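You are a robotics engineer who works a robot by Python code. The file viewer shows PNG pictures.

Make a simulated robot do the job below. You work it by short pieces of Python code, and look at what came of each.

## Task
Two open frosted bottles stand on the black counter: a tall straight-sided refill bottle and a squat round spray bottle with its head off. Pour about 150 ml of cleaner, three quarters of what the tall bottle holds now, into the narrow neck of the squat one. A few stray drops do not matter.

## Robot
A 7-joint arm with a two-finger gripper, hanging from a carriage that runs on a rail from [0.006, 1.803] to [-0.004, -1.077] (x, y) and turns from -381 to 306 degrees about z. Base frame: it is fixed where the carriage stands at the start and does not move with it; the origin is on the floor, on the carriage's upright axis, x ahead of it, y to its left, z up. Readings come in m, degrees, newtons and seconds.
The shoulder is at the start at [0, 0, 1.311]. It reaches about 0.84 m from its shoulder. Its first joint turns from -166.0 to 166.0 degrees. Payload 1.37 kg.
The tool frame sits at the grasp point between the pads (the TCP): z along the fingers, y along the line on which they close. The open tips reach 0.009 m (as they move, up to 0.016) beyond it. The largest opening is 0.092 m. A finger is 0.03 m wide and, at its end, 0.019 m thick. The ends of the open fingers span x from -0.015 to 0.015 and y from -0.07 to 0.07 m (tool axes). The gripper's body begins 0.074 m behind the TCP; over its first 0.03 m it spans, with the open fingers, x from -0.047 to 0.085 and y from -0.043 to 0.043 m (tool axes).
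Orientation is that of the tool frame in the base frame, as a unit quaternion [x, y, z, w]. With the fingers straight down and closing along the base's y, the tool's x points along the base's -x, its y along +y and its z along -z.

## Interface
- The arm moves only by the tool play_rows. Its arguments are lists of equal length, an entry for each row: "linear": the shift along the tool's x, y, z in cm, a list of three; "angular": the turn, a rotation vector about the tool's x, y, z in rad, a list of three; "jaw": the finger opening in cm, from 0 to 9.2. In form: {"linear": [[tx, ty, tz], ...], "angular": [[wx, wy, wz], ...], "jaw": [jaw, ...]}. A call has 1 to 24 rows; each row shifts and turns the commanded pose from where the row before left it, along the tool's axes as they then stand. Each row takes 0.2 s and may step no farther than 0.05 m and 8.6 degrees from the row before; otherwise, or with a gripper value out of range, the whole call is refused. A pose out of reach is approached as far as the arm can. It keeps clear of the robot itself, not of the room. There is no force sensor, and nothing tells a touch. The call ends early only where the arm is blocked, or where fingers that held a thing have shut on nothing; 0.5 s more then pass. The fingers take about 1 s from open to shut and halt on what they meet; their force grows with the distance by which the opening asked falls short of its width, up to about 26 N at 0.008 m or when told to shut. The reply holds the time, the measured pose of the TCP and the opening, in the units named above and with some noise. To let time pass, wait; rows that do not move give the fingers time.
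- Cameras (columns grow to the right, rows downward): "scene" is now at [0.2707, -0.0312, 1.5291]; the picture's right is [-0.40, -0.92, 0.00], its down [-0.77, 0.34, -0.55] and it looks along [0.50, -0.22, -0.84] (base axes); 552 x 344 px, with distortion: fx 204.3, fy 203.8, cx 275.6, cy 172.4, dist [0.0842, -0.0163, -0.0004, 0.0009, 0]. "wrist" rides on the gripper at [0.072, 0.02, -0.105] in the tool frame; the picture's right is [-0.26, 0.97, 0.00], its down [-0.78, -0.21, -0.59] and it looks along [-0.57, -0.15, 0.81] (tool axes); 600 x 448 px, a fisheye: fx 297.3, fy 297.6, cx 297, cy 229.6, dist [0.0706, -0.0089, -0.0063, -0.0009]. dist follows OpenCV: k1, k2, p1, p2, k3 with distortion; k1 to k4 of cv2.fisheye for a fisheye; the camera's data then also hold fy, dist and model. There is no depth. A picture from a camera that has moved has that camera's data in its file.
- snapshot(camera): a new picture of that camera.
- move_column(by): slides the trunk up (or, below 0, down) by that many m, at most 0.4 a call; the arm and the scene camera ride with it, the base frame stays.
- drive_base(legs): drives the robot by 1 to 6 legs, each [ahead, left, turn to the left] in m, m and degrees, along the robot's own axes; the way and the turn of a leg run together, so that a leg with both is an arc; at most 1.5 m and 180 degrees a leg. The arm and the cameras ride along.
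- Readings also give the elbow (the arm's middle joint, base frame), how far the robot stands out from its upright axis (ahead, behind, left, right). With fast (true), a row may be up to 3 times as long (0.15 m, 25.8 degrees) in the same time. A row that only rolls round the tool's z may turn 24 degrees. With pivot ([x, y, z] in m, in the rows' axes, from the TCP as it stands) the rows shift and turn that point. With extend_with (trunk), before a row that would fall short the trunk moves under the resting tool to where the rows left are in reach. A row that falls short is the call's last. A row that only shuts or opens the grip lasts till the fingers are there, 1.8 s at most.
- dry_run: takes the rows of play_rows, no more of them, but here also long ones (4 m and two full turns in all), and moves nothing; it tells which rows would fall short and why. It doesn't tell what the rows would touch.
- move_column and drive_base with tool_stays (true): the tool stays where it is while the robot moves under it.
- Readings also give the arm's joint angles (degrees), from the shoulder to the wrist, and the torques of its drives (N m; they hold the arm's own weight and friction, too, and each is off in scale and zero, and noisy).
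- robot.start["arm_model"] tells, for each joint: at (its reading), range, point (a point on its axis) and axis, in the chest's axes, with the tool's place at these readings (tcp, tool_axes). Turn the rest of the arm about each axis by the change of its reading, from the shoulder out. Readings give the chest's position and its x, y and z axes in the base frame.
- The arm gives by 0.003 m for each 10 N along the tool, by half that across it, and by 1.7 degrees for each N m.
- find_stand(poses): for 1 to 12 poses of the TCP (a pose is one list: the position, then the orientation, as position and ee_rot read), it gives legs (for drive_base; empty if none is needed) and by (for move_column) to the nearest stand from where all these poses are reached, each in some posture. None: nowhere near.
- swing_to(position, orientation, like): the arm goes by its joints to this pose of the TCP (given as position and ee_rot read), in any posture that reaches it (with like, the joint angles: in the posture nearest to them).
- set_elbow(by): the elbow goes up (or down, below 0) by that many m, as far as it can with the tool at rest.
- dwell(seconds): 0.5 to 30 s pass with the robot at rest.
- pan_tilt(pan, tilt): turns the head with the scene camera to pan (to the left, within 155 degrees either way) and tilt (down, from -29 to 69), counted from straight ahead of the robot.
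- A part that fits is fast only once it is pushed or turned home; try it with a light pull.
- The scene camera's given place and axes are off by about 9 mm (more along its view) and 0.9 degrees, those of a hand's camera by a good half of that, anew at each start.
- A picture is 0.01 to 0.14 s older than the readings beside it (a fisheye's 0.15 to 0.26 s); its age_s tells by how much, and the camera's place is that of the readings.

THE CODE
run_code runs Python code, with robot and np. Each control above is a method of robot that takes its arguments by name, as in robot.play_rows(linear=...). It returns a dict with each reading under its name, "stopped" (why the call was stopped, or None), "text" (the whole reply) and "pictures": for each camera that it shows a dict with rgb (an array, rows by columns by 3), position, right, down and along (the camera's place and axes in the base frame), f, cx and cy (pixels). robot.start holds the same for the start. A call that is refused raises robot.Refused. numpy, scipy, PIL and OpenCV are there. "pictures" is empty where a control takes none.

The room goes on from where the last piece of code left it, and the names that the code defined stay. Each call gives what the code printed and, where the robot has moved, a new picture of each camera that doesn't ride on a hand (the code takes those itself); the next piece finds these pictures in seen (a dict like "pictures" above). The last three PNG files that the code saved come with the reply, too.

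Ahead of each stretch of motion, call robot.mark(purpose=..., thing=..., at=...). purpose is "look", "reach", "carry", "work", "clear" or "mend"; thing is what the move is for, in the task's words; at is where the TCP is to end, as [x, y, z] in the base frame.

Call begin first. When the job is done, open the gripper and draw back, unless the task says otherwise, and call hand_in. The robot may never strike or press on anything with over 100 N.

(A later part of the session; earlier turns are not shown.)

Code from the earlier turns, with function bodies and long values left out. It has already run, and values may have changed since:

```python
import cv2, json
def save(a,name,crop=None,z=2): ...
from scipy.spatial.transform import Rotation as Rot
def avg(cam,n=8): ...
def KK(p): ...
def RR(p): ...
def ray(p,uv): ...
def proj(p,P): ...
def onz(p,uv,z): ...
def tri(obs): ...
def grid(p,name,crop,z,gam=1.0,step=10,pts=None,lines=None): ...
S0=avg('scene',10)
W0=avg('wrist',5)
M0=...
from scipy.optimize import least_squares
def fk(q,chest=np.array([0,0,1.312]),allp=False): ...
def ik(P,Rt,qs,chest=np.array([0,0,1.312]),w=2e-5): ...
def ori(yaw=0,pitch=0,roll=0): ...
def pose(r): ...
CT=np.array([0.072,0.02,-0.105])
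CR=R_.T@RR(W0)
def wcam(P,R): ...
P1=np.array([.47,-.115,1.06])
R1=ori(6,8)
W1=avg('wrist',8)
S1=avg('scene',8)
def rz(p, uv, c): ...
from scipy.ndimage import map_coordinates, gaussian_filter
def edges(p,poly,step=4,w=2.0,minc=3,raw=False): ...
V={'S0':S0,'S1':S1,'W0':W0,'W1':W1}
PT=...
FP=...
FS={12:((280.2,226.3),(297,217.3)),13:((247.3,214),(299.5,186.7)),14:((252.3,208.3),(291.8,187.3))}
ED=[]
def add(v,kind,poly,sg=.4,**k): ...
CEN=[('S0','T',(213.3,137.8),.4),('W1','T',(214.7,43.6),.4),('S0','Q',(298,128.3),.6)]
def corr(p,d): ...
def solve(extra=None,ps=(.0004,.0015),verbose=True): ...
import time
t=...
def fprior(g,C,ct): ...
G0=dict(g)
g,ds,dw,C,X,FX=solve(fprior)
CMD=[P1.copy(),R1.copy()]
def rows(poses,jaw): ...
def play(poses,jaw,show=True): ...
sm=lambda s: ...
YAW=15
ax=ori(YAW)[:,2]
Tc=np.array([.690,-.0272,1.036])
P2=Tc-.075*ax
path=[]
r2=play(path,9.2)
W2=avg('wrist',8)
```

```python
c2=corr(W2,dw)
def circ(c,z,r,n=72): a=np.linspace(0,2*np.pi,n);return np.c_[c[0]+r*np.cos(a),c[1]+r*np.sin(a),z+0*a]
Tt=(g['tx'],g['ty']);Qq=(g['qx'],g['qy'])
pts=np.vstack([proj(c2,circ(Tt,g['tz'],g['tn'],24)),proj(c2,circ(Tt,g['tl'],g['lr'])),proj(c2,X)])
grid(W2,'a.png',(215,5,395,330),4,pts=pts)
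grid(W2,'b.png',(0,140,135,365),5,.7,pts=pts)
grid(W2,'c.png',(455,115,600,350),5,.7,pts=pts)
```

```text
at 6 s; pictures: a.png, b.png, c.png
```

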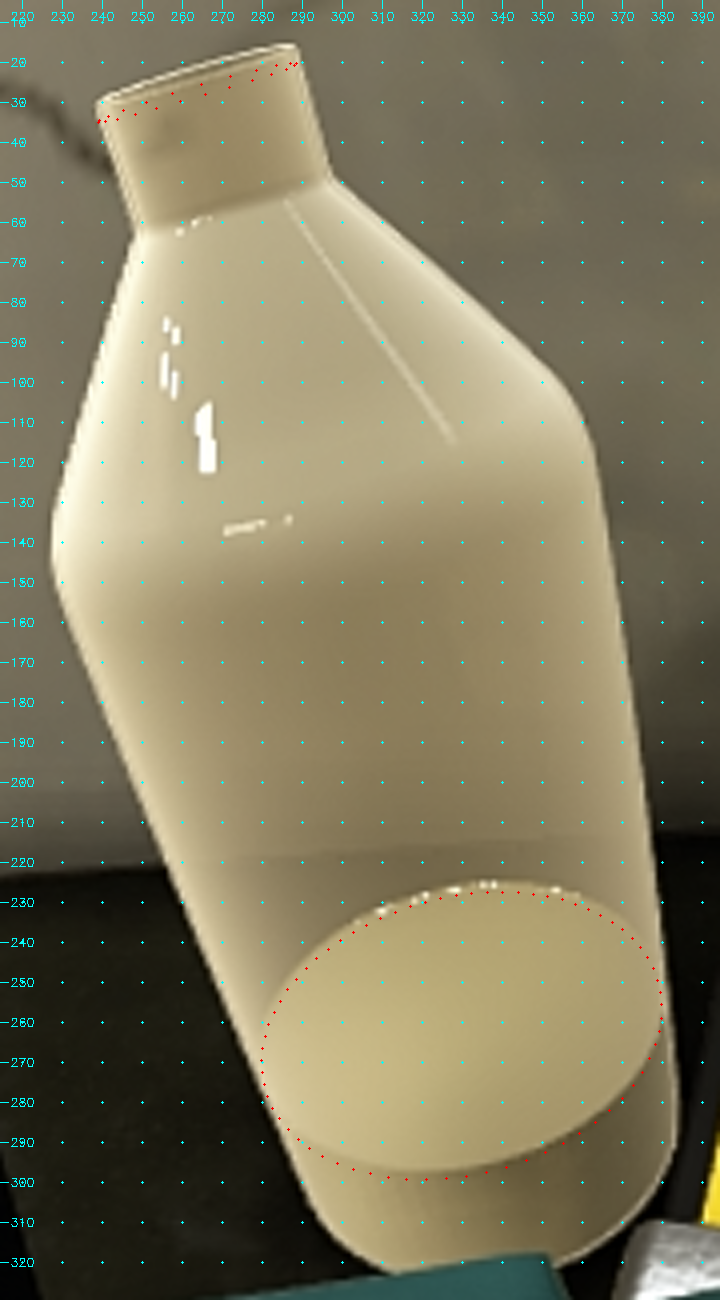

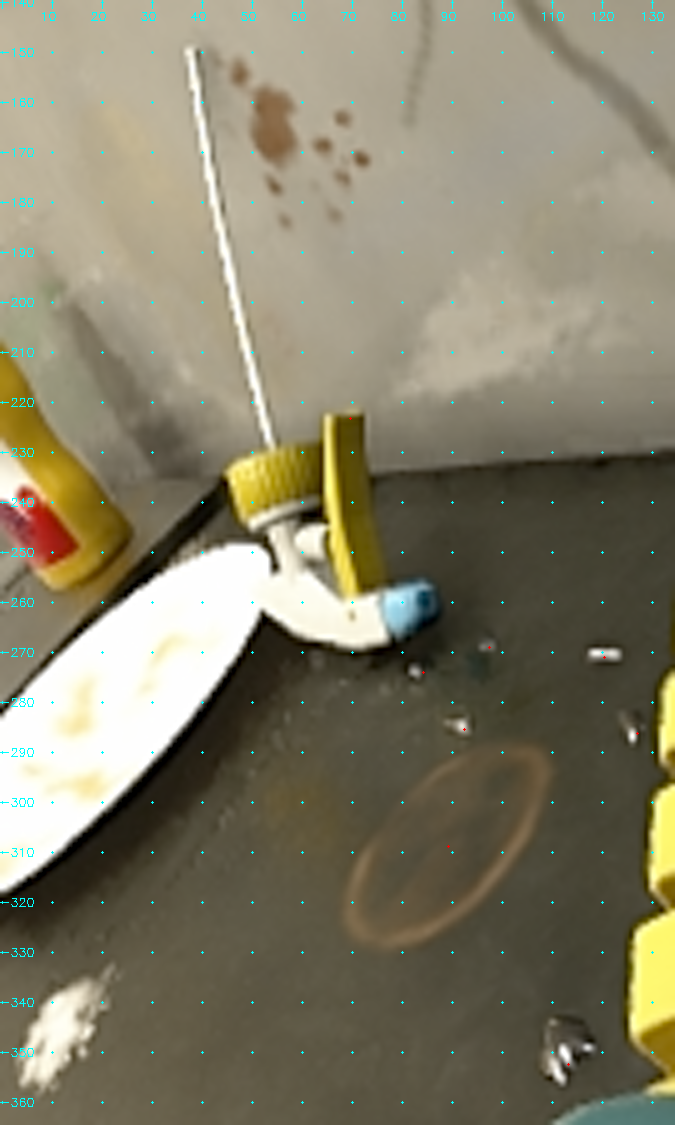

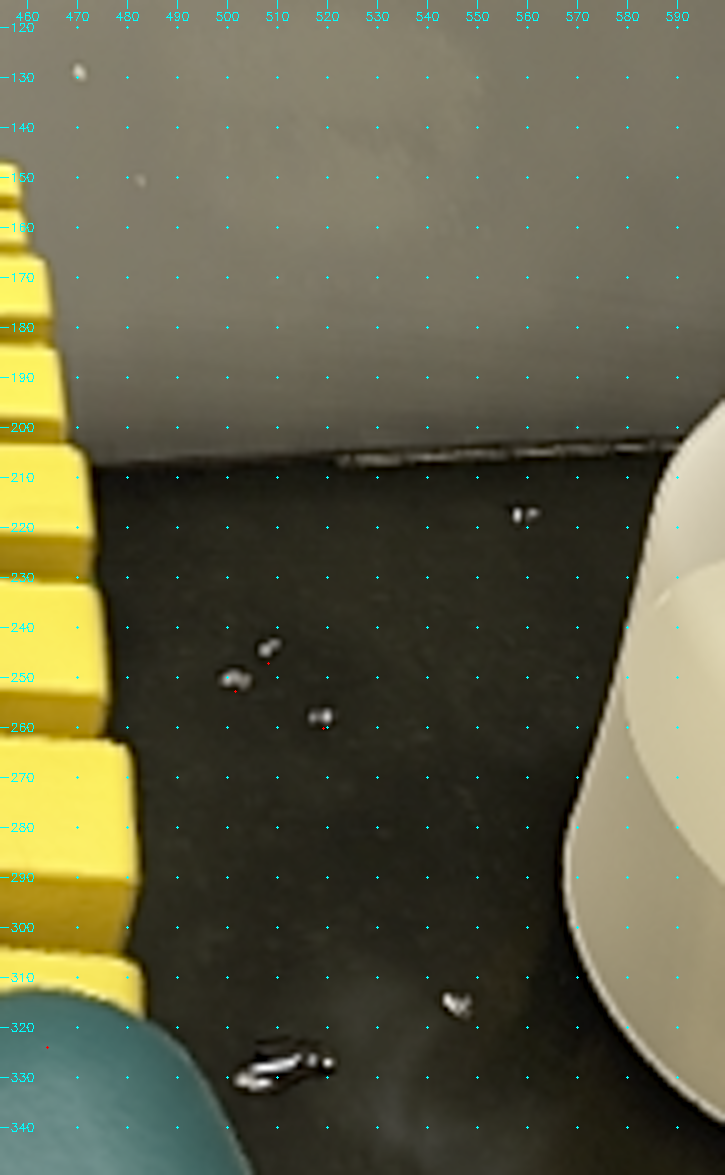

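```python
for i in range(3):
    p=robot.snapshot(camera='wrist')['pictures']['wrist'];print(p['position'],p['along'])
W2b=avg('wrist',8);print(W2['position'],W2['along'],W2b['position'],W2b['along'])
print(cv2.phaseCorrelate(W2['rgbf'][:130,200:400].mean(2).astype(np.float64),W2b['rgbf'][:130,200:400].mean(2).astype(np.float64)))
V['W2']=W2
def addobs(v0,uv0,v,uv):
    for t in PT:
        if t[2].get(v0)==uv0: t[2][v]=uv;return
    print('nf',uv0)
for a,b in [((95,255.5),(89.8,307.8)),((114.6,225.4),(120.5,270.2)),((92.3,229.8),(96.8,268.7)),((81.6,236.4),(83,273.5)),((92,241),(91.6,284.5)),((123.4,232.6),(125.7,285)),((63.4,197.6),(68.4,222.6)),((384.2,164.2),(501.4,250.2)),((389.7,160.6),(508.3,244)),((396.2,167.1),(518.8,257.8))]: addobs('W1',a,'W2',b)
PT+=[(0,.5,{'W1':(26,141.8),'W2':(37.8,149.3)}),(0,.4,{'W1':(52.3,154.8),'W2':(64.1,168.5)}),(0,.4,{'W1':(59.9,155.8),'W2':(71.9,171.3)}),(0,.4,{'W1':(42.5,163.8),'W2':(54.5,176.6)})]
def blob(p,uv,w=3):
    x,y=int(round(uv[0])),int(round(uv[1]));a=p['rgbf'][y-w:y+w+1,x-w:x+w+1].mean(2);a=np.abs(a-np.median(a));a=np.clip(a-.3*a.max(),0,None);yy,xx=np.mgrid[-w:w+1,-w:w+1];return (x+float((a*xx).sum()/a.sum()),y+float((a*yy).sum()/a.sum()))
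PT+=[(0,.4,{'W1':blob(W1,(355.5,88)),'W2':blob(W2,(470.3,128.8))}),(0,.4,{'W1':blob(W1,(367,101.5)),'W2':blob(W2,(482.7,150.6))})]
print(add('W2','body',[(230,157),(256,221),(293,304)],step=10),add('W2','body',[(364.5,125),(376.5,212),(384,278)],step=10))
print(add('W2','neck',[(239.5,35),(248,60)]),add('W2','neck',[(290,20),(297,46)]))
print(add('W2','liq',(proj(c2,circ(Tt,g['tl'],g['lr']))+[0,-2])[24:52],step=7),add('W2','liq',[(283,254),(290,244),(299,237)]),add('W2','liq',[(360,229),(369,234),(376,242)]))
print(add('W2','back',[(78,234),(133,229.5)],step=10,w=3),add('W2','back',[(200,225),(253,221.5)],step=10,w=3),add('W2','back',[(476,207.5),(520,205.5)],step=10,w=3))
print(add('W2','sliq',[(580.5,260),(584,270),(590,280),(596,288)]))
CEN.append(('W2','T',(263.6,22.8),.5))
G0=dict(g)
g,ds,dw,C,X,FX=solve(fprior,ps=(.0006,.002));print(FX[[2,12,13,14]])
```

```text
[ 0.5216 -0.092   1.1076] [ 0.7402  0.3588 -0.5687]
[ 0.5216 -0.092   1.1076] [ 0.7402  0.3588 -0.5687]
[ 0.5216 -0.092   1.1076] [ 0.7402  0.3588 -0.5687]
[ 0.5216 -0.092   1.1076] [ 0.7402  0.3588 -0.5687] [ 0.5216 -0.092   1.1076] [ 0.7402  0.3588 -0.5687]
((0.007116013102873353, 0.5009140227165574), 0.9997189440931654)
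16 15
7 7
15 6 4
6 5 4
8
{'zc': (0.8977, 0.0017), 'xb': (0.8057, 0.0027), 'xf': (0.4729, 0.0013), 'k': (-0.0004, 0.002), 'v1x': (0.5001, 0.05), 'v1y': (-0.3253, 0.0346), 'tx': (0.6897, 0.0019), 'ty': (-0.0277, 0.0007), 'tz': (1.1146, 0.0012), 'tr': (0.0431, 0.0003), 'tn': (0.0145, 0.0001), 'tl': (0.9384, 0.0014), 'lr': (0.0423, 0.0002), 'qx': (0.662, 0.0019), 'qy': (-0.2742, 0.001), 'qz': (1.0717, 0.0044), 'qr': (0.0356, 0.0196), 'sn0': (0.0182, 0.0004), 'sn1': (-0.0751, 0.0091), 'sl': (0.94, 0.0015), 'slr': (0.0489, 0.0003), 'blur': (0.2714, 0.1076)}
ds [ 0.0016  0.0077  0.0022  0.0103 -0.008  -0.0014] [0.0019 0.002  0.0025 0.0033 0.0033 0.0024]
dw [-0.0017  0.0057 -0.0002 -0.004   0.0076 -0.0029] [0.0003 0.0006 0.0014 0.0018 0.0015 0.0008]
[[-0.      0.     -0.      0.0002 -0.0005  0.0003]
 [ 0.0001  0.0001  0.      0.0002  0.0002 -0.0003]
 [ 0.0001  0.0002 -0.0001 -0.0012 -0.0002 -0.002 ]
 [ 0.0002 -0.0003 -0.0004  0.0013  0.0004  0.001 ]
 [-0.0001  0.0009  0.0003 -0.0009  0.0008  0.0012]]
{'ps': 0.85, 'pw': 1.02, 'pv': 0.47, 'ptS0': 0.4, 'ptS1': 0.7, 'ptW0': 0.32, 'ptW1': 0.27, 'ptW2': 0.36, 'pl': 0.13, '0W1back': 0.22, '1W1back': 0.18, '2W1back': 0.36, '3S0back': 0.43, '4S0back': 0.81, '5S0back': 0.16, '6W0back': 0.45, '7W1front': 0.34, '8W0front': 0.18, '9W0front': 0.16, '10S1front': 0.33, '11W0v1': 0.42, '12W1body': 0.29, '13W1body': 0.27, '14S0body': 0.17, '15S0body': 0.12, '16W1neck': 0.05, '17W1neck': 0.36, '18W1liq': 0.24, '19W1liq': 0.33, '20W1liq': 0.46, '21S0liq': 0.18, '22S0liq': 0.42, '23W1sneck': 0.24, '24W1sneck': 0.26, '25W1sliq': 0.22, '26W1sliq': 0.16, '27S0sliq': 0.28, '28S0sliq': 0.34, '29W1srim': 4.64, '30W2body': 0.22, '31W2body': 0.38, '32W2neck': 0.16, '33W2neck': 0.16, '34W2liq': 0.43, '35W2liq': 0.24, '36W2liq': 0.31, '37W2back': 0.26, '38W2back':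 0.25, '39W2back': 0.32, '40W2sliq': 0.14, 'cen': 0.98, 'misc': 0.1, 'fing': 0.33, 'fs': 0.83, 'fp': 1.06}
[[ 0.0148  0.0424 -0.0432]
 [ 0.0128  0.0243 -0.0682]
 [ 0.0147  0.0715 -0.0014]
 [ 0.0126  0.0567  0.0075]]
at 6 s; pictures: none, as the robot has not moved
```

```python
ct=corr(wcam(np.zeros(3),np.eye(3)),dw)
def toolof(c): R=RR(c)@RR(ct).T;return c['position']-R@ct['position'],R
Pv,Rv=toolof(C['W2']);print(Pv,CMD[0],r2['position'],Rv.T@(np.array([g['tx'],g['ty'],g['tz']])-Pv))
Tt=np.array([g['tx'],g['ty']])
eL=edges(W2,[(239,31),(248.5,63),(238,98),(228,133),(227,143),(229,155),(240,183)],step=3);eR=edges(W2,[(289,17),(298,49),(352,96),(360,107),(364,120),(369,155)],step=3)
a=np.vstack([rz(C['W2'],eL,Tt),rz(C['W2'],eR,Tt)]);a[:,0]=abs(a[:,0]);a[:,1]=g['tz']-a[:,1];a=a[a[:,1].argsort()];print((a[::3]*1000).round(1).tolist())
b=edges(W1,[(249,215),(256,219.3),(266,220.7),(280,218),(293,212),(302,204)],step=5)
for z in (g['zc'],g['zc']+.003): print(np.linalg.norm(onz(C['W1'],b,z)[:,:2]-Tt,axis=1))
# inner pad edges in the tool frame
def ontx(uv,x): d=ray(ct,uv);return ct['position']+d*((x-ct['position'][0])/d[...,0])[...,None]
grid(W2,'a.png',(165,195,235,345),7,.45);grid(W2,'b.png',(370,135,440,320),6,.45);grid(W2,'c.png',(230,8,305,70),14)
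```

```text
[ 0.6173 -0.0451  1.0347] [ 0.6176 -0.0466  1.036 ] [0.6192, -0.0464, 1.0351] [0.08   0.002  0.0744]
[[14.6, 1.1], [14.6, 3.2], [14.7, 6.3], [14.6, 8.3], [14.6, 11.4], [14.7, 13.4], [14.6, 16.6], [14.8, 18.6], [16.2, 21.2], [17.2, 23.0], [19.1, 25.5], [20.1, 27.2], [22.0, 29.8], [23.1, 31.4], [25.0, 34.1], [26.1, 35.7], [28.1, 38.4], [29.1, 39.9], [31.2, 42.6], [32.1, 44.2], [34.2, 47.0], [35.2, 48.4], [37.2, 51.3], [38.4, 52.8], [40.1, 55.6], [41.0, 57.5], [42.2, 60.5], [42.5, 62.7], [43.1, 65.9], [43.2, 68.3], [43.3, 71.5], [43.3, 74.2], [43.4, 77.4], [43.3, 80.2], [43.1, 83.4], [43.3, 86.3], [43.3, 91.6]]
[0.0417 0.0405 0.0393 0.039  0.0383 0.0373 0.0386 0.0376 0.0383 0.0389 0.0393 0.0401]
[0.0426 0.0423 0.0417 0.042  0.0416 0.0408 0.0422 0.0413 0.0418 0.0422 0.0423 0.0426]
at 6 s; pictures: a.png, b.png, c.png
```

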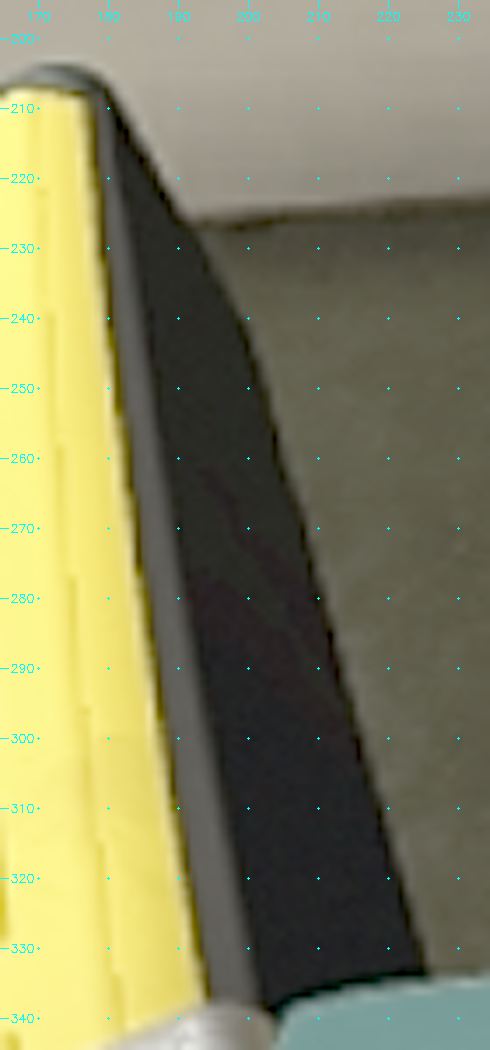

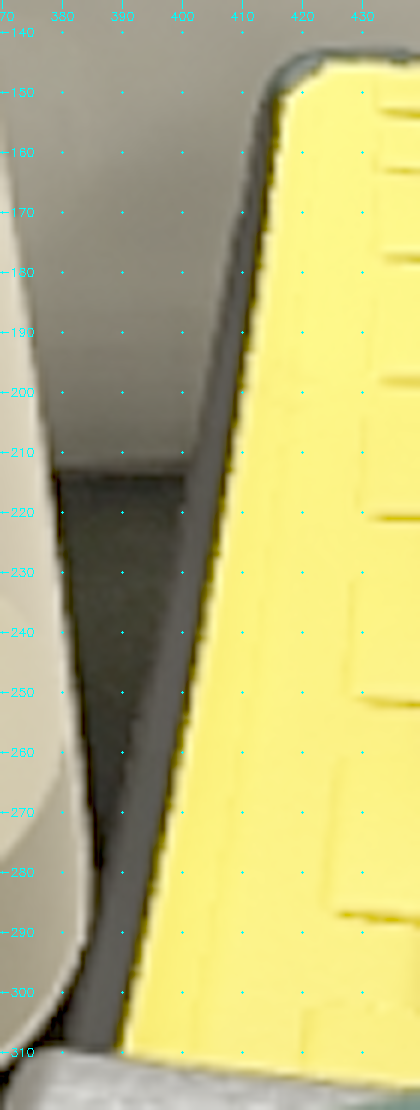

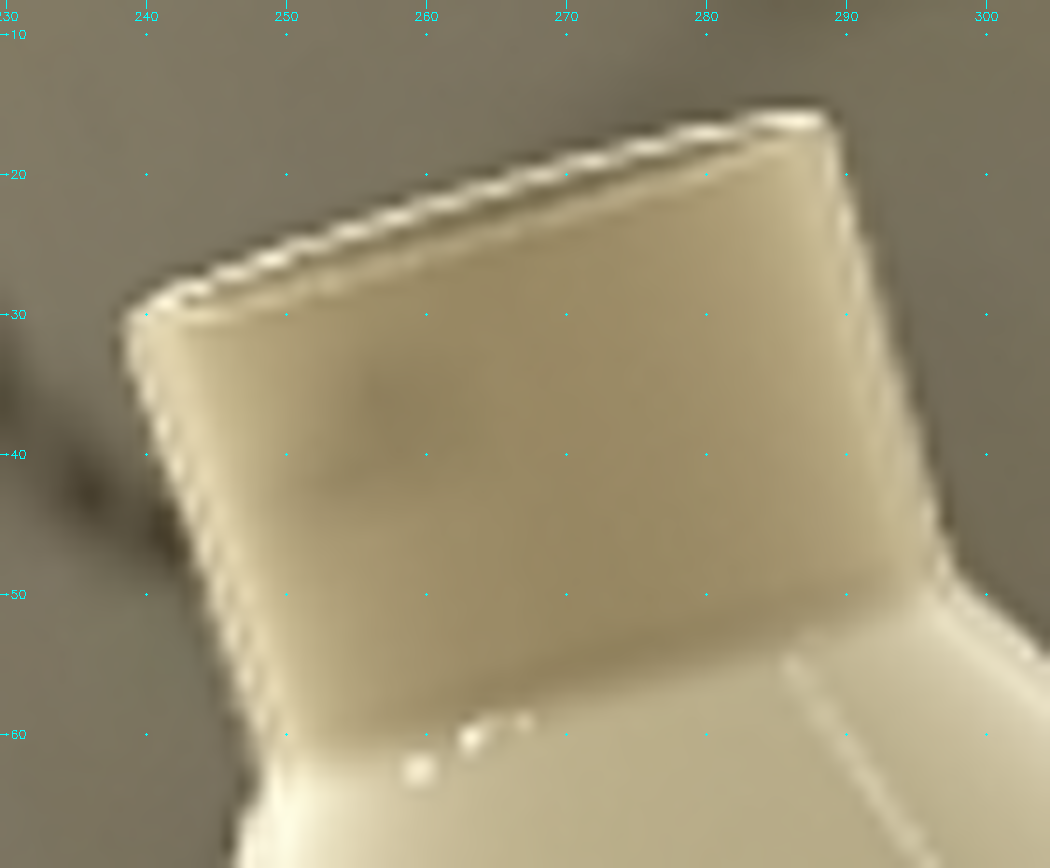

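```python
pr=ontx([(412.5,155),(402.3,205),(380.5,308)],.0128);pl=ontx([(181,212),(189.5,260),(201,335)],.0128);print(pr,pl)
k=np.polyfit(np.r_[pr[:,2],pl[:,2]],np.abs(np.r_[pr[:,1],pl[:,1]]),1);print(k,np.degrees(np.arctan(k[0])),'fits radius at z=0',k[1]/np.hypot(1,k[0]))
prof_d=np.array([0,18.7,55.6,60.5,65.9,214.]);prof_r=np.array([14.6,14.6,40.1,42.2,43.1,43.1])
def vol(th,head=0,wall=.9,H=212.5):
    d=np.arange(.25,H,.5);r=np.interp(d,prof_d,prof_r)-wall;t=np.radians(th);rn=r[0]
    # height above lip = -d cos t + (u+rn) sin t
    u=(head+d*np.cos(t))/np.sin(t)-rn;s=np.clip(u/r,-1,1)
    return (r*r*(np.pi/2+np.arcsin(s)+s*np.sqrt(1-s*s))).sum()*.5/1000
for th in (86,88,89,90,91,92,93,94,95,96,97,98,99,100,101,102,103,105): print(th,[round(vol(th,h)) for h in (0,1,2,3,4,6)])
print(np.pi*42.3**2*(g['tl']-g['zc']))
```

```text
[[ 0.0128  0.0531  0.0039]
 [ 0.0128  0.038  -0.03  ]
 [ 0.0128  0.0222 -0.0674]] [[ 0.0128 -0.0518  0.002 ]
 [ 0.0128 -0.0352 -0.0351]
 [ 0.0128 -0.0223 -0.0671]]
[0.4303 0.051 ] 23.282126834689436 fits radius at z=0 0.04686975837075338
86 [404, 419, 434, 450, 465, 496]
88 [340, 355, 370, 385, 400, 431]
89 [309, 323, 338, 353, 368, 399]
90 [278, 292, 307, 322, 337, 367]
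91 [248, 262, 276, 291, 305, 335]
92 [219, 232, 246, 260, 275, 304]
93 [190, 203, 217, 231, 245, 274]
94 [163, 176, 189, 202, 216, 244]
95 [137, 149, 162, 175, 188, 215]
96 [113, 125, 137, 149, 162, 188]
97 [92, 102, 113, 125, 137, 162]
98 [73, 82, 92, 103, 114, 137]
99 [58, 66, 75, 84, 93, 115]
100 [47, 54, 61, 69, 77, 96]
101 [38, 43, 50, 57, 64, 81]
102 [30, 35, 41, 47, 53, 68]
103 [24, 28, 33, 39, 44, 58]
105 [15, 18, 22, 26, 31, 41]
228.72489944078532
at 6 s; pictures: none, as the robot has not moved
```

```python
RG=ori(YAW);PG=P2+RG@np.array([.002,.002,.0705])
robot.mark(purpose='reach',thing='tall refill bottle',at=PG.tolist())
path=[(P2*(1-s)+PG*s,RG) for s in sm(np.linspace(0,1,7)[1:])]+[(PG,RG)]*5
r3=play(path,[9.2]*7+[8.6,8.0,7.3,7.3])
W3=avg('wrist',8);S3=avg('scene',8);save(W3['rgb'],'w.png');grid(S3,'a.png',(185,115,320,215),8)
```

```text
time: 8.7
position: [0.6859, -0.0299, 1.0377]
ee_rot: [0.701, 0.091, 0.701, -0.094]
width: 0.0828
joint angles: [6.5, 16.6, 39.1, 18.5, -55.5, 26.4, -127.3]
joint torques: [-0.02, 16.95, 15.23, 7.61, -0.17, 0.77, -0.05]
elbow: [0.1938, -0.0234, 1.1011]
joints allow a turn about the tool's z of: [310.0, -50.0]
trunk travel left (down, up): [-0.353, 0.307]
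robot x, y, heading: [-0.0024, -0.0042, -0.2]
stands out: [0.713, 0.094, 0.1, 0.141]
chest position: [-0.0009, -0.0001, 1.31]
chest axes: [[1.0, 0.0, 0.0], [0.0, 1.0, 0.0001], [0.0, -0.0001, 1.0]]
head pan, tilt: [-23.8, 56.8]
err mm [-0.271   0.3965 -0.3   ] deg [0.241  0.0317 0.034 ]
at 9 s; pictures: scene, w.png, a.png
```

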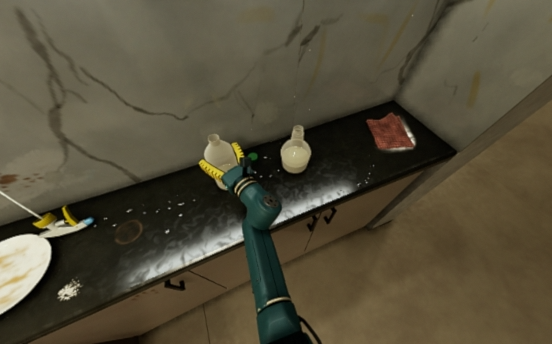

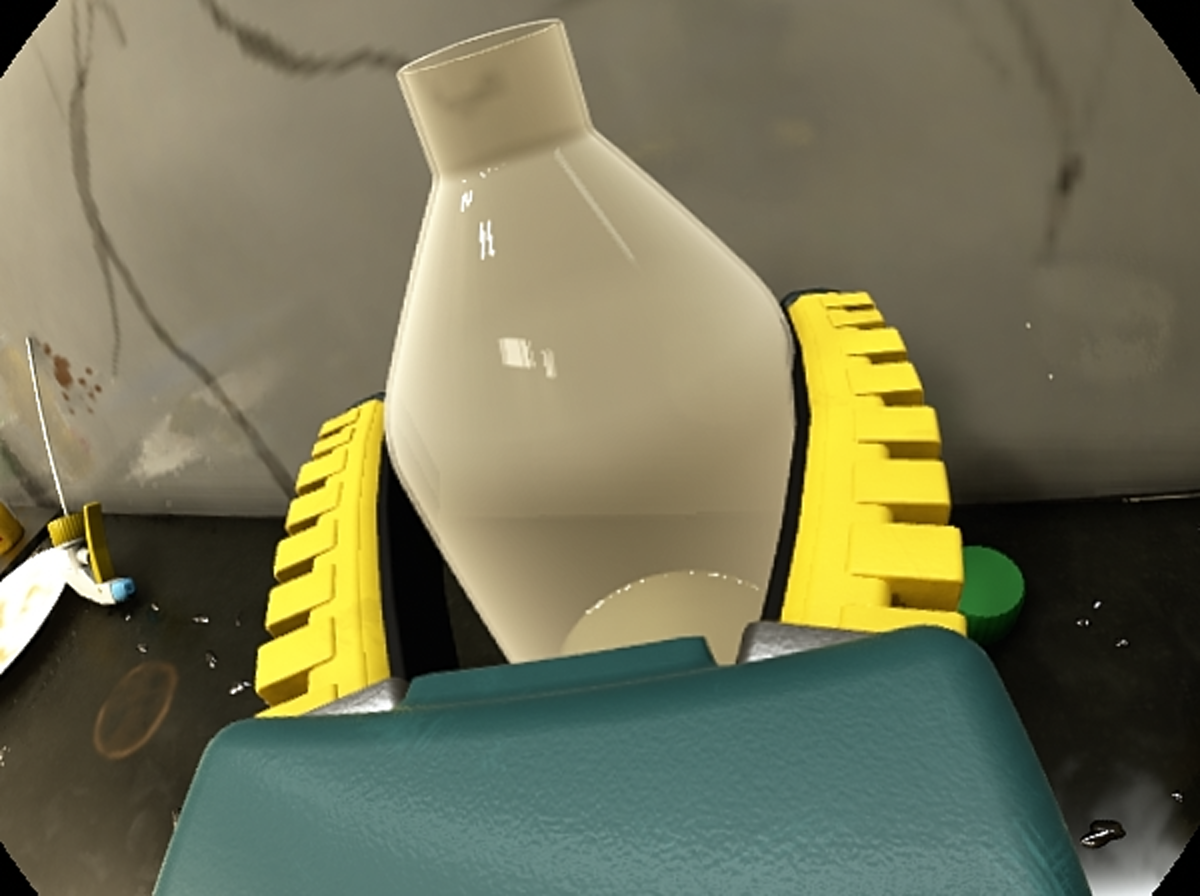

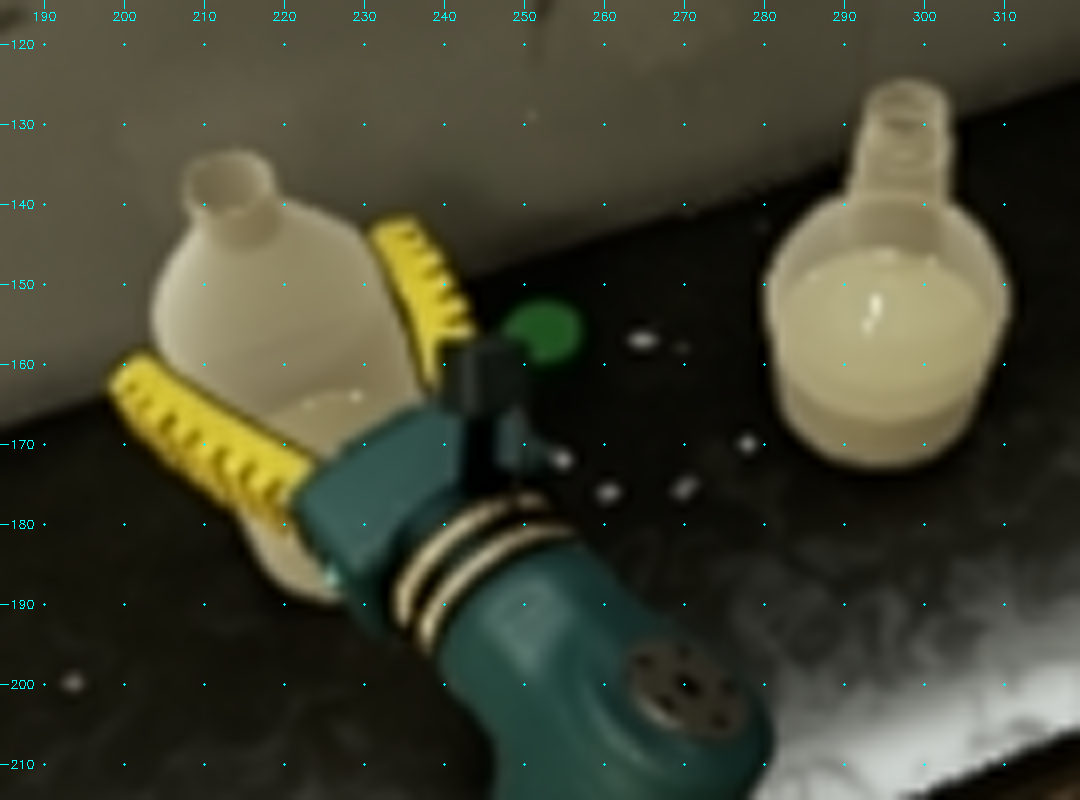

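```python
PD=prof_d/1000;PRr=prof_r/1000-.00015
def axis_of(x): a=np.array([1,x[3],x[4]]);return a/np.linalg.norm(a)
def sil_res(c,e,M,a,PD=PD,PRr=PRr):
    d=np.atleast_2d(ray(c,e));t=np.linspace(.06,.2,700);Y=c['position']+d[:,None]*t[None,:,None]-M
    h=-(Y@a);rr=np.linalg.norm(Y+h[...,None]*a,axis=2);return (rr-np.interp(h,PD,PRr)).min(1)
def ring(M,a,r,n=120):
    u=np.cross(a,[.3,.2,.9] if abs(a[2])<.8 else [1,0,0]);u/=np.linalg.norm(u);v=np.cross(a,u);t=np.linspace(0,2*np.pi,n);return M+r*(np.outer(np.cos(t),u)+np.outer(np.sin(t),v))
def pdist(e,poly):
    A=poly[:-1];B=np.diff(poly,axis=0);w=e[:,None]-A[None];s=np.clip((w*B).sum(2)/(B*B).sum(1),0,1);D=w-s[...,None]*B;n=np.linalg.norm(D,axis=2);i=n.argmin(1);j=np.arange(len(e))
    return n[j,i]*np.sign(D[j,i,0]*B[i,1]-D[j,i,1]*B[i,0])
SIL=[[(200,41),(216,85)],[(283,14),(295.5,60)],[(215,95),(203,150),(194,192)],[(302,69),(340,101),(378,135)]]
def inhand(W,sil=SIL,corners=((199,36.5),(281,10.3)),x0=None):
    e=np.vstack([edges(W,s,w=3) for s in sil])
    def f(x):
        a=axis_of(x);rp=proj(ct,ring(x[:3],a,.0144,360));u=np.array([.953,-.304]);s=rp@u
        ww=lambda s:(lambda w:w/w.sum())(np.exp((s-s.max())/.1))
        return np.r_[sil_res(ct,e,x[:3],a)/.00015,(ww(-s)@rp-corners[0])/.7,(ww(s)@rp-corners[1])/.7,x[3:]/.02]
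    r=least_squares(f,[.078,0,.004,0,0],x_scale=.001,loss='soft_l1');print('inhand',r.x,np.sqrt(np.mean(r.fun**2)),len(e));return r.x,e
B3,e=inhand(W3)
grid(W3,'a.png',(180,0,320,110),8,pts=np.vstack([e,proj(ct,ring(B3[:3],axis_of(B3),.0141,40))]))
Qm=np.array([.662,-.2742,1.0785])
LIP=B3[:3]+np.array([0,.0137,0])
def pourpose(lip,roll,yaw=0): R=ori(yaw,0,roll);return np.array(lip)-R@LIP,R
def cam_at(P,R): return corr(wcam(P,R),dw)
def clear(P,R):
    # clearance of held bottle and fingers to the squat bottle and the counter
    a=R@axis_of(B3);M=P+R@B3[:3];pts=np.vstack([ring(M-a*d,a,np.interp(d,PD,PRr),48) for d in np.r_[np.arange(0,.066,.002),np.arange(.07,.218,.007)]])
    F=np.array([[x,y,z] for x in(-.015,.015) for y in(-.07,.07) for z in(-.03,0,.012)]);pts=np.vstack([pts,P+F@R.T])
    sq=np.array([(0,0),(.015,0),(.015,.017),(.018,.018),(.0215,.068),(.043,.088),(.053,.108),(.05,.18)]);rz_=np.c_[np.linalg.norm(pts[:,:2]-Qm[:2],axis=1),Qm[2]-pts[:,2]]
    dd=pdist(rz_,sq);return round(float(dd.min()),4),round(float(pts[:,2].min()-g['zc']),4),round(float(g['xb']-pts[:,0].max()),3)
for roll,dy,dz in [(30,.09,.08),(45,.05,.07),(60,.03,.055),(70,.02,.04),(75,.01,.03),(80,.008,.02),(85,.005,.012),(90,.004,.008),(100,.004,.007)]:
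    P,R=pourpose(Qm+[0,dy,dz],roll);print(roll,P,clear(P,R),proj(cam_at(P,R),[Qm,Qm+[0,.015,0],Qm-[0,.015,0]]).round(0).tolist())
```

```text
inhand [ 0.0775  0.0005  0.0003 -0.0054  0.0141] 0.32058747659976067 74
30 [ 0.6617 -0.1331  1.0984] (0.0572, 0.0579, 0.102) [[570.0, 45.0], [550.0, 63.0], [589.0, 30.0]]
45 [ 0.6617 -0.1593  1.1037] (0.037, 0.0761, 0.102) [[511.0, 20.0], [491.0, 48.0], [530.0, -6.0]]
60 [ 0.6617 -0.17    1.107 ] (0.0377, 0.1011, 0.102) [[457.0, -13.0], [443.0, 24.0], [469.0, -48.0]]
70 [ 0.6617 -0.1765  1.1053] (0.037, 0.1181, 0.102) [[406.0, -28.0], [399.0, 14.0], [411.0, -68.0]]
75 [ 0.6617 -0.1856  1.1021] (0.0255, 0.1253, 0.102) [[371.0, -14.0], [369.0, 29.0], [373.0, -57.0]]
80 [ 0.6617 -0.1874  1.099 ] (0.0177, 0.1298, 0.102) [[338.0, -16.0], [341.0, 28.0], [335.0, -59.0]]
85 [ 0.6617 -0.1907  1.0979] (0.0103, 0.1292, 0.102) [[313.0, -9.0], [320.0, 34.0], [305.0, -52.0]]
90 [ 0.6617 -0.1927  1.1007] (0.0072, 0.133, 0.102) [[299.0, -6.0], [311.0, 37.0], [287.0, -49.0]]
100 [ 0.6617 -0.1963  1.1129] (0.0063, 0.1437, 0.102) [[293.0, -8.0], [312.0, 32.0], [273.0, -48.0]]
at 9 s; pictures: a.png
```

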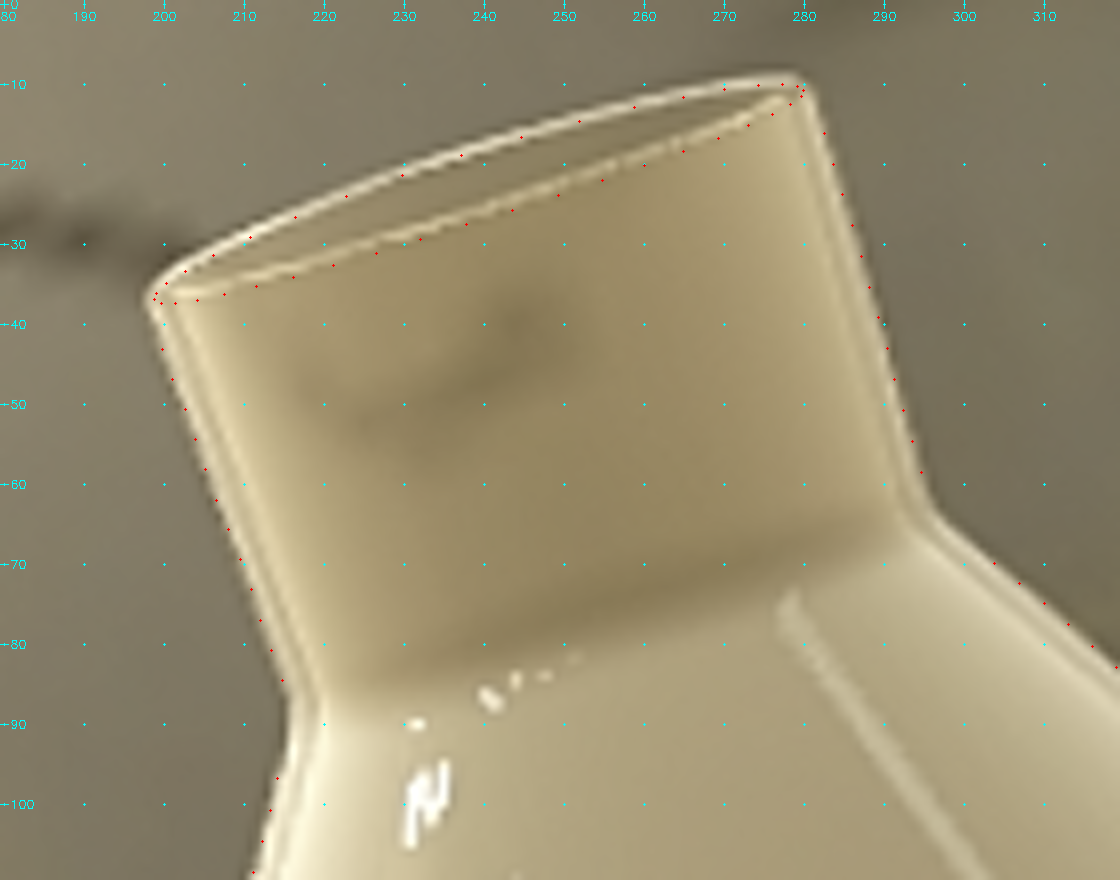

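```python
P4,R4=pourpose(Qm+[0,.062,.062],42,3)
def bez(ps,s):
    ps=[np.array(p,float) for p in ps]
    while len(ps)>1: ps=[a*(1-s)+b*s for a,b in zip(ps[:-1],ps[1:])]
    return ps[0]
path=[]
for s in sm(np.linspace(0,1,15)[1:]):
    path.append((bez([PG,PG+[0,0,.055],(PG+P4)/2+[0,0,.03],P4],s),ori(*bez([(15,0,0),(15,0,0),(10,0,15),(3,0,42)],s))))
print([clear(*p) for p in path[::2]])
fut=[pourpose(Qm+[0,.01,.025],78),pourpose(Qm+[0,.004,.008],90),pourpose(Qm+[0,.004,.007],103)]
d=robot.dry_run(**rows(path+fut,7.3))['text'];print(d)
if 'every row' in d:
    robot.mark(purpose='carry',thing='tall refill bottle',at=fut[1][0].tolist())
    r4=play(path,7.3)
    W4=avg('wrist',8);S4=avg('scene',8);save(W4['rgb'],'w.png');grid(S4,'a.png',(195,110,330,210),8)
    B4,e=inhand(W4)
```

```text
[(0.1283, 0.0026, 0.077), (0.1327, 0.0176, 0.078), (0.13, 0.0342, 0.08), (0.1154, 0.0441, 0.085), (0.0858, 0.0488, 0.093), (0.0616, 0.0543, 0.1), (0.046, 0.0603, 0.104)]
every row is in reach
time: 11.9
position: [0.659, -0.1501, 1.0936]
ee_rot: [0.666, -0.236, 0.654, -0.269]
width: 0.0828
joint angles: [16.4, 6.3, 64.2, 7.5, -59.1, 22.5, -81.0]
joint torques: [-0.85, 17.95, 16.71, 8.88, 0.13, 0.9, 0.07]
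elbow: [0.1698, -0.0487, 1.1358]
joints allow a turn about the tool's z of: [260.0, -120.0]
trunk travel left (down, up): [-0.353, 0.307]
robot x, y, heading: [-0.0024, -0.0042, -0.2]
stands out: [0.675, 0.094, 0.1, 0.244]
chest position: [-0.001, -0.0002, 1.31]
chest axes: [[1.0, 0.0, -0.0001], [0.0, 1.0, 0.0], [0.0001, 0.0, 1.0]]
head pan, tilt: [-23.8, 56.8]
err mm [ 0.6136 -0.2272  1.2236] deg [-0.1273 -0.0539 -0.154 ]
inhand [ 0.0775  0.0005  0.0004 -0.0056  0.0151] 0.3294892268811173 74
at 12 s; pictures: scene, w.png, a.png
```

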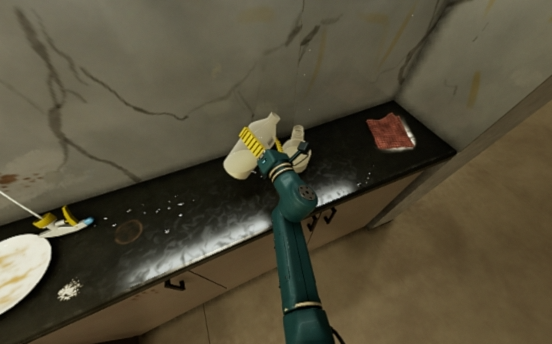

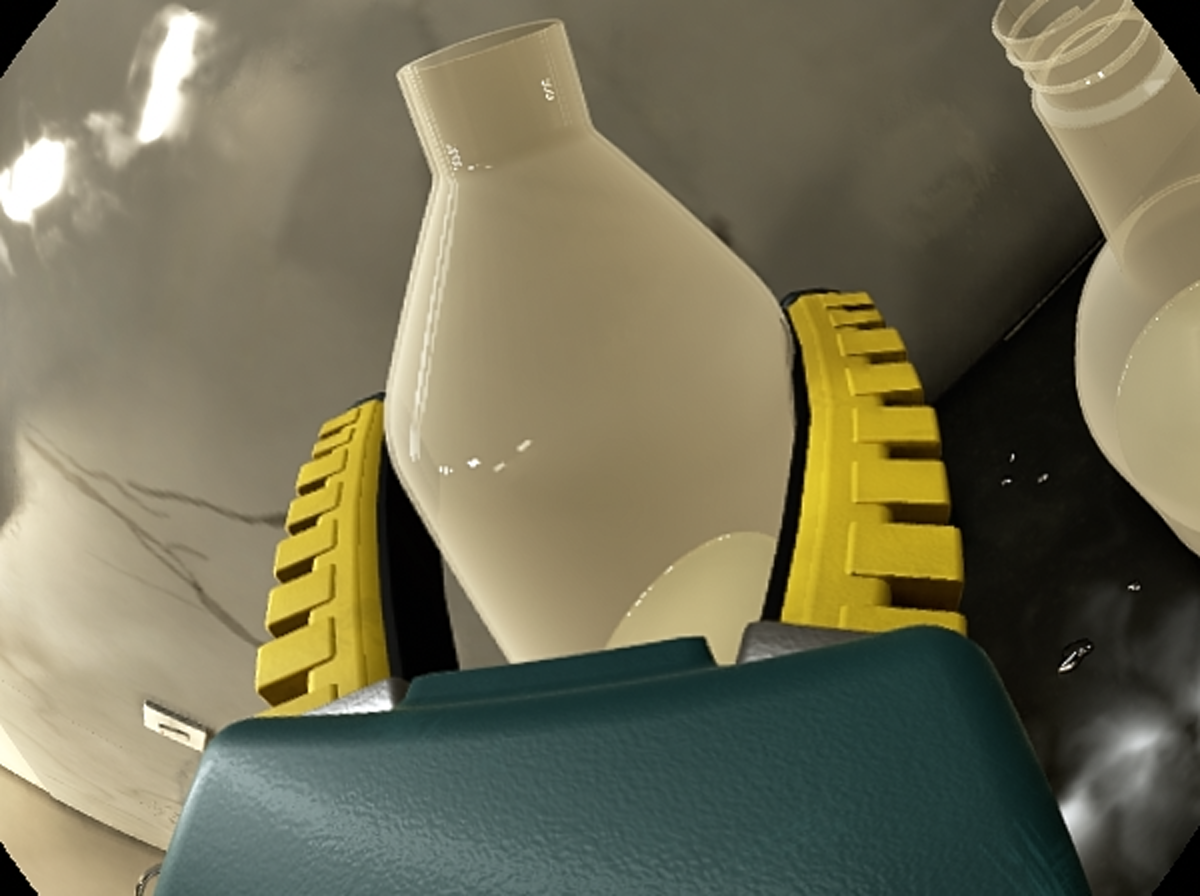

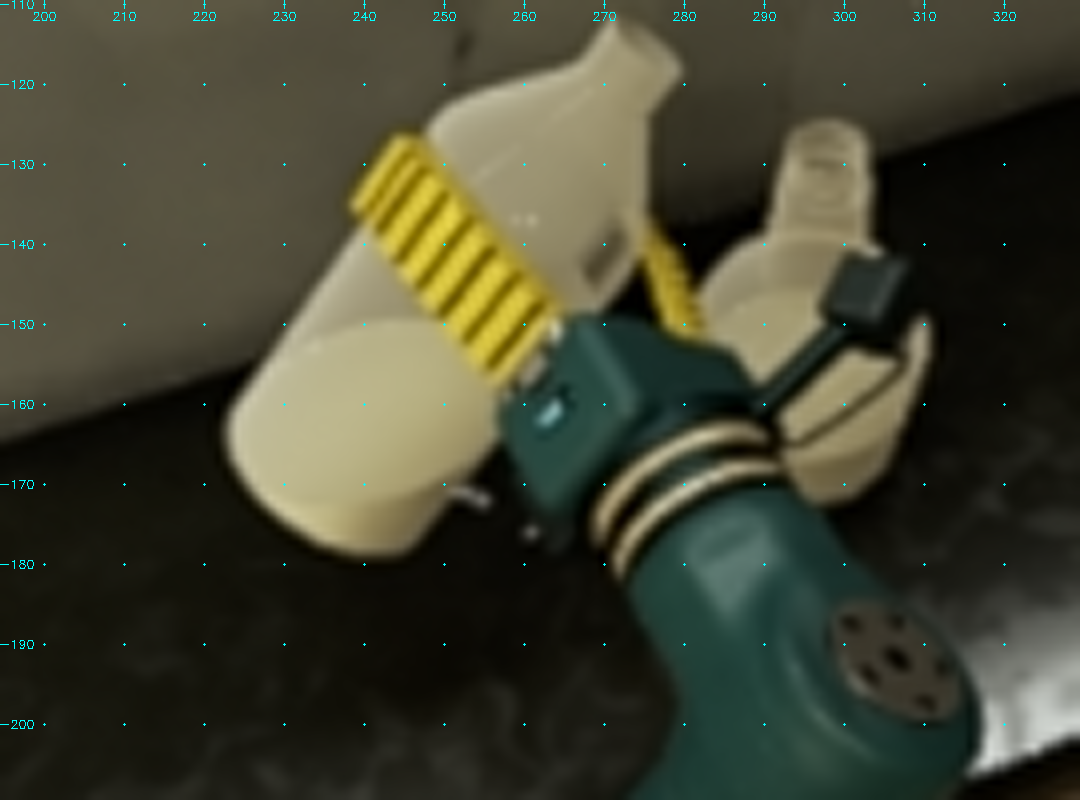

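```python
c4=corr(W4,dw)
pts=np.vstack([proj(c4,circ(Qm,Qm[2],.0146,60)),proj(c4,circ(Qm,Qm[2]-.0175,.0175,60)),proj(c4,circ(Qm,Qm[2]-.067,.0212,60)),proj(c4,circ(Qm,g['sl'],g['slr'],90)),proj(c4,X)])
grid(W4,'a.png',(485,0,600,135),8,pts=pts)
grid(W4,'b.png',(470,110,600,345),5,.7,pts=pts)
s4=corr(S4,ds);P,R=pose(r4);M=P+R@B4[:3];a=R@axis_of(B4)
pts=np.vstack([proj(s4,ring(M,a,.0145,30)),proj(s4,ring(M-a*.066,a,.043,50)),proj(s4,ring(M-a*.211,a,.043,50)),proj(s4,circ(Qm,Qm[2],.0146,30))])
grid(S4,'c.png',(215,100,320,190),10,pts=pts)
```

```text
at 12 s; pictures: a.png, b.png, c.png
```

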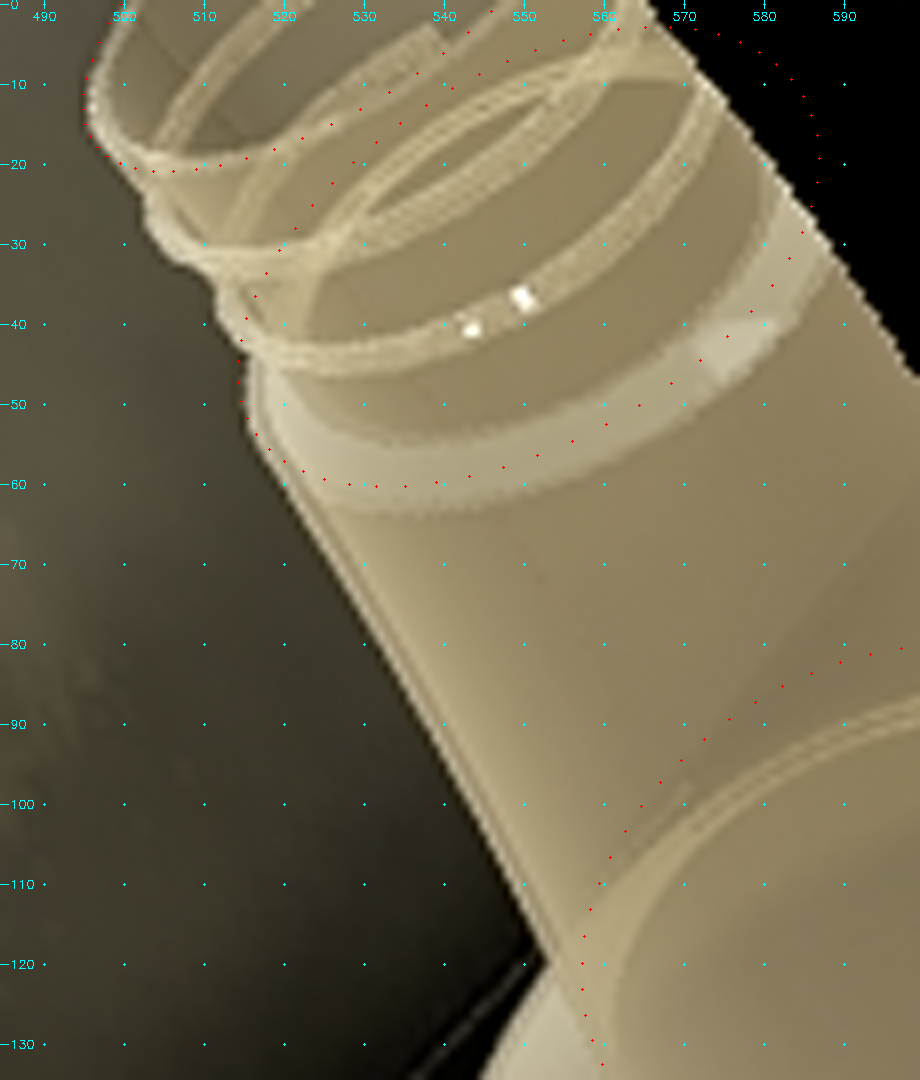

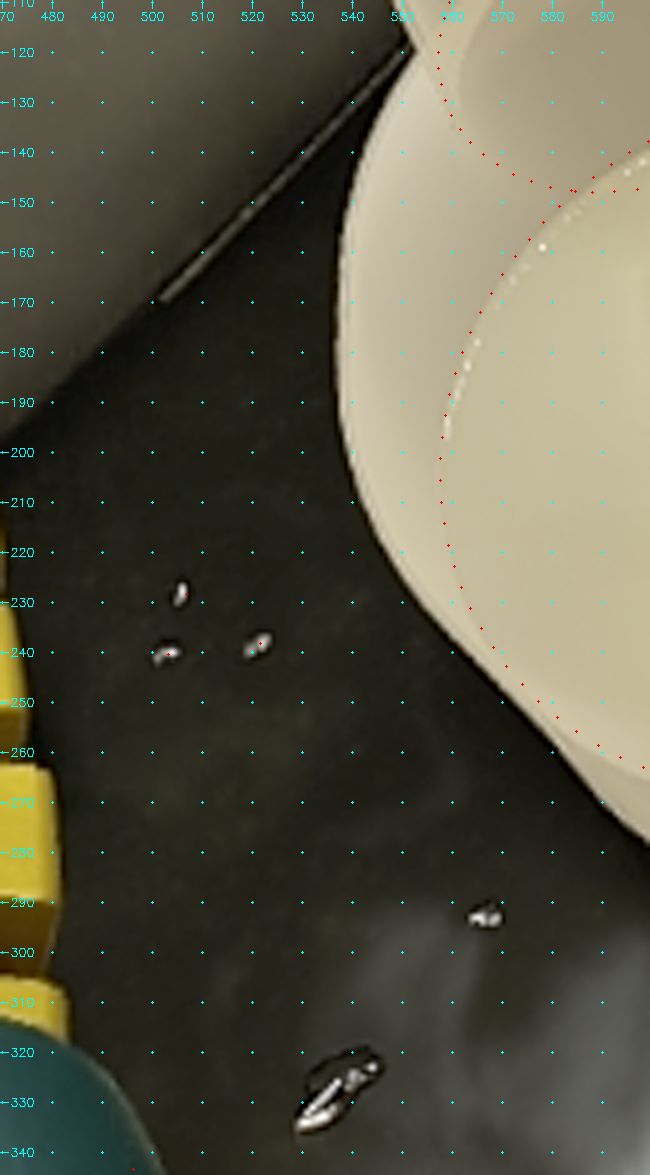

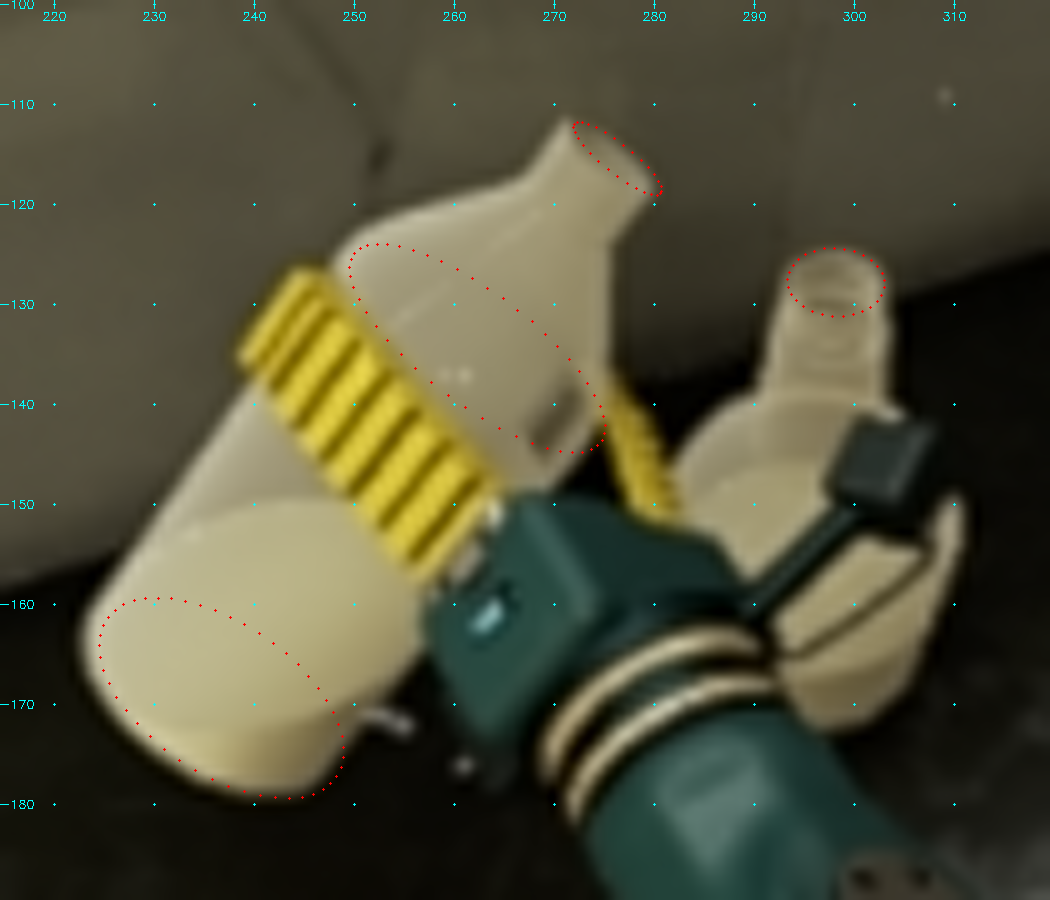

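```python
lip4=CMD[0]+CMD[1]@np.array([.0775,.0142,.0013]);LIP=np.array([.0775,.0142,.0013])
lip5=Qm+[0,.005,.011]
path=[]
for s in sm(np.linspace(0,1,19)[1:]):
    path.append(pourpose(bez([lip4,Qm+[0,.022,.042],lip5],s),42+(86-42)*s,3*(1-s)))
print([clear(*p)[0] for p in path])
robot.mark(purpose='carry',thing='tall refill bottle',at=path[-1][0].tolist())
r5=play(path,7.3)
def look(r,n=6):
    W=avg('wrist',n);S=avg('scene',n);save(W['rgb'],'w.png')
    c=corr(W,dw);pts=np.vstack([proj(c,circ(Qm,Qm[2],.0146,60)),proj(c,circ(Qm,Qm[2]-.018,.0175,60))])
    grid(W,'a.png',(230,0,420,120),6,pts=pts)
    s=corr(S,ds);P,R=pose(r);M=P+R@(LIP-[0,.0137,0]);a=R@axis_of(B4)
    grid(S,'b.png',(215,95,330,185),9,pts=np.vstack([proj(s,ring(M,a,.0145,20)),proj(s,circ(Qm,Qm[2],.0146,20))]))
    return W,S
W5,S5=look(r5);B5,e=inhand(W5)
```

```text
[0.0438, 0.0434, 0.0427, 0.042, 0.0413, 0.0407, 0.0402, 0.04, 0.0399, 0.0347, 0.0295, 0.0247, 0.0204, 0.0167, 0.0137, 0.0114, 0.01, 0.0095]
time: 16.0
position: [0.6617, -0.1917, 1.0978]
ee_rot: [0.515, -0.483, 0.519, -0.482]
width: 0.0828
joint angles: [19.4, 10.9, 63.5, 2.4, -56.2, 23.3, -39.9]
joint torques: [-0.06, 18.37, 17.12, 8.35, -0.06, 1.12, 0.19]
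elbow: [0.1753, -0.0631, 1.1495]
joints allow a turn about the tool's z of: [210.0, -170.0]
trunk travel left (down, up): [-0.349, 0.311]
robot x, y, heading: [-0.0024, -0.0042, -0.2]
stands out: [0.675, 0.094, 0.1, 0.29]
chest position: [-0.001, -0.0002, 1.31]
chest axes: [[1.0, 0.0, -0.0001], [0.0, 1.0, 0.0], [0.0001, 0.0, 1.0]]
head pan, tilt: [-23.8, 56.8]
err mm [ 1.     -0.8018 -0.4593] deg [ 0.0462 -0.1818 -0.2803]
inhand [ 0.0775  0.0005  0.0004 -0.0058  0.0147] 0.32534691315591063 74
at 17 s; pictures: scene, w.png, a.png, b.png
```

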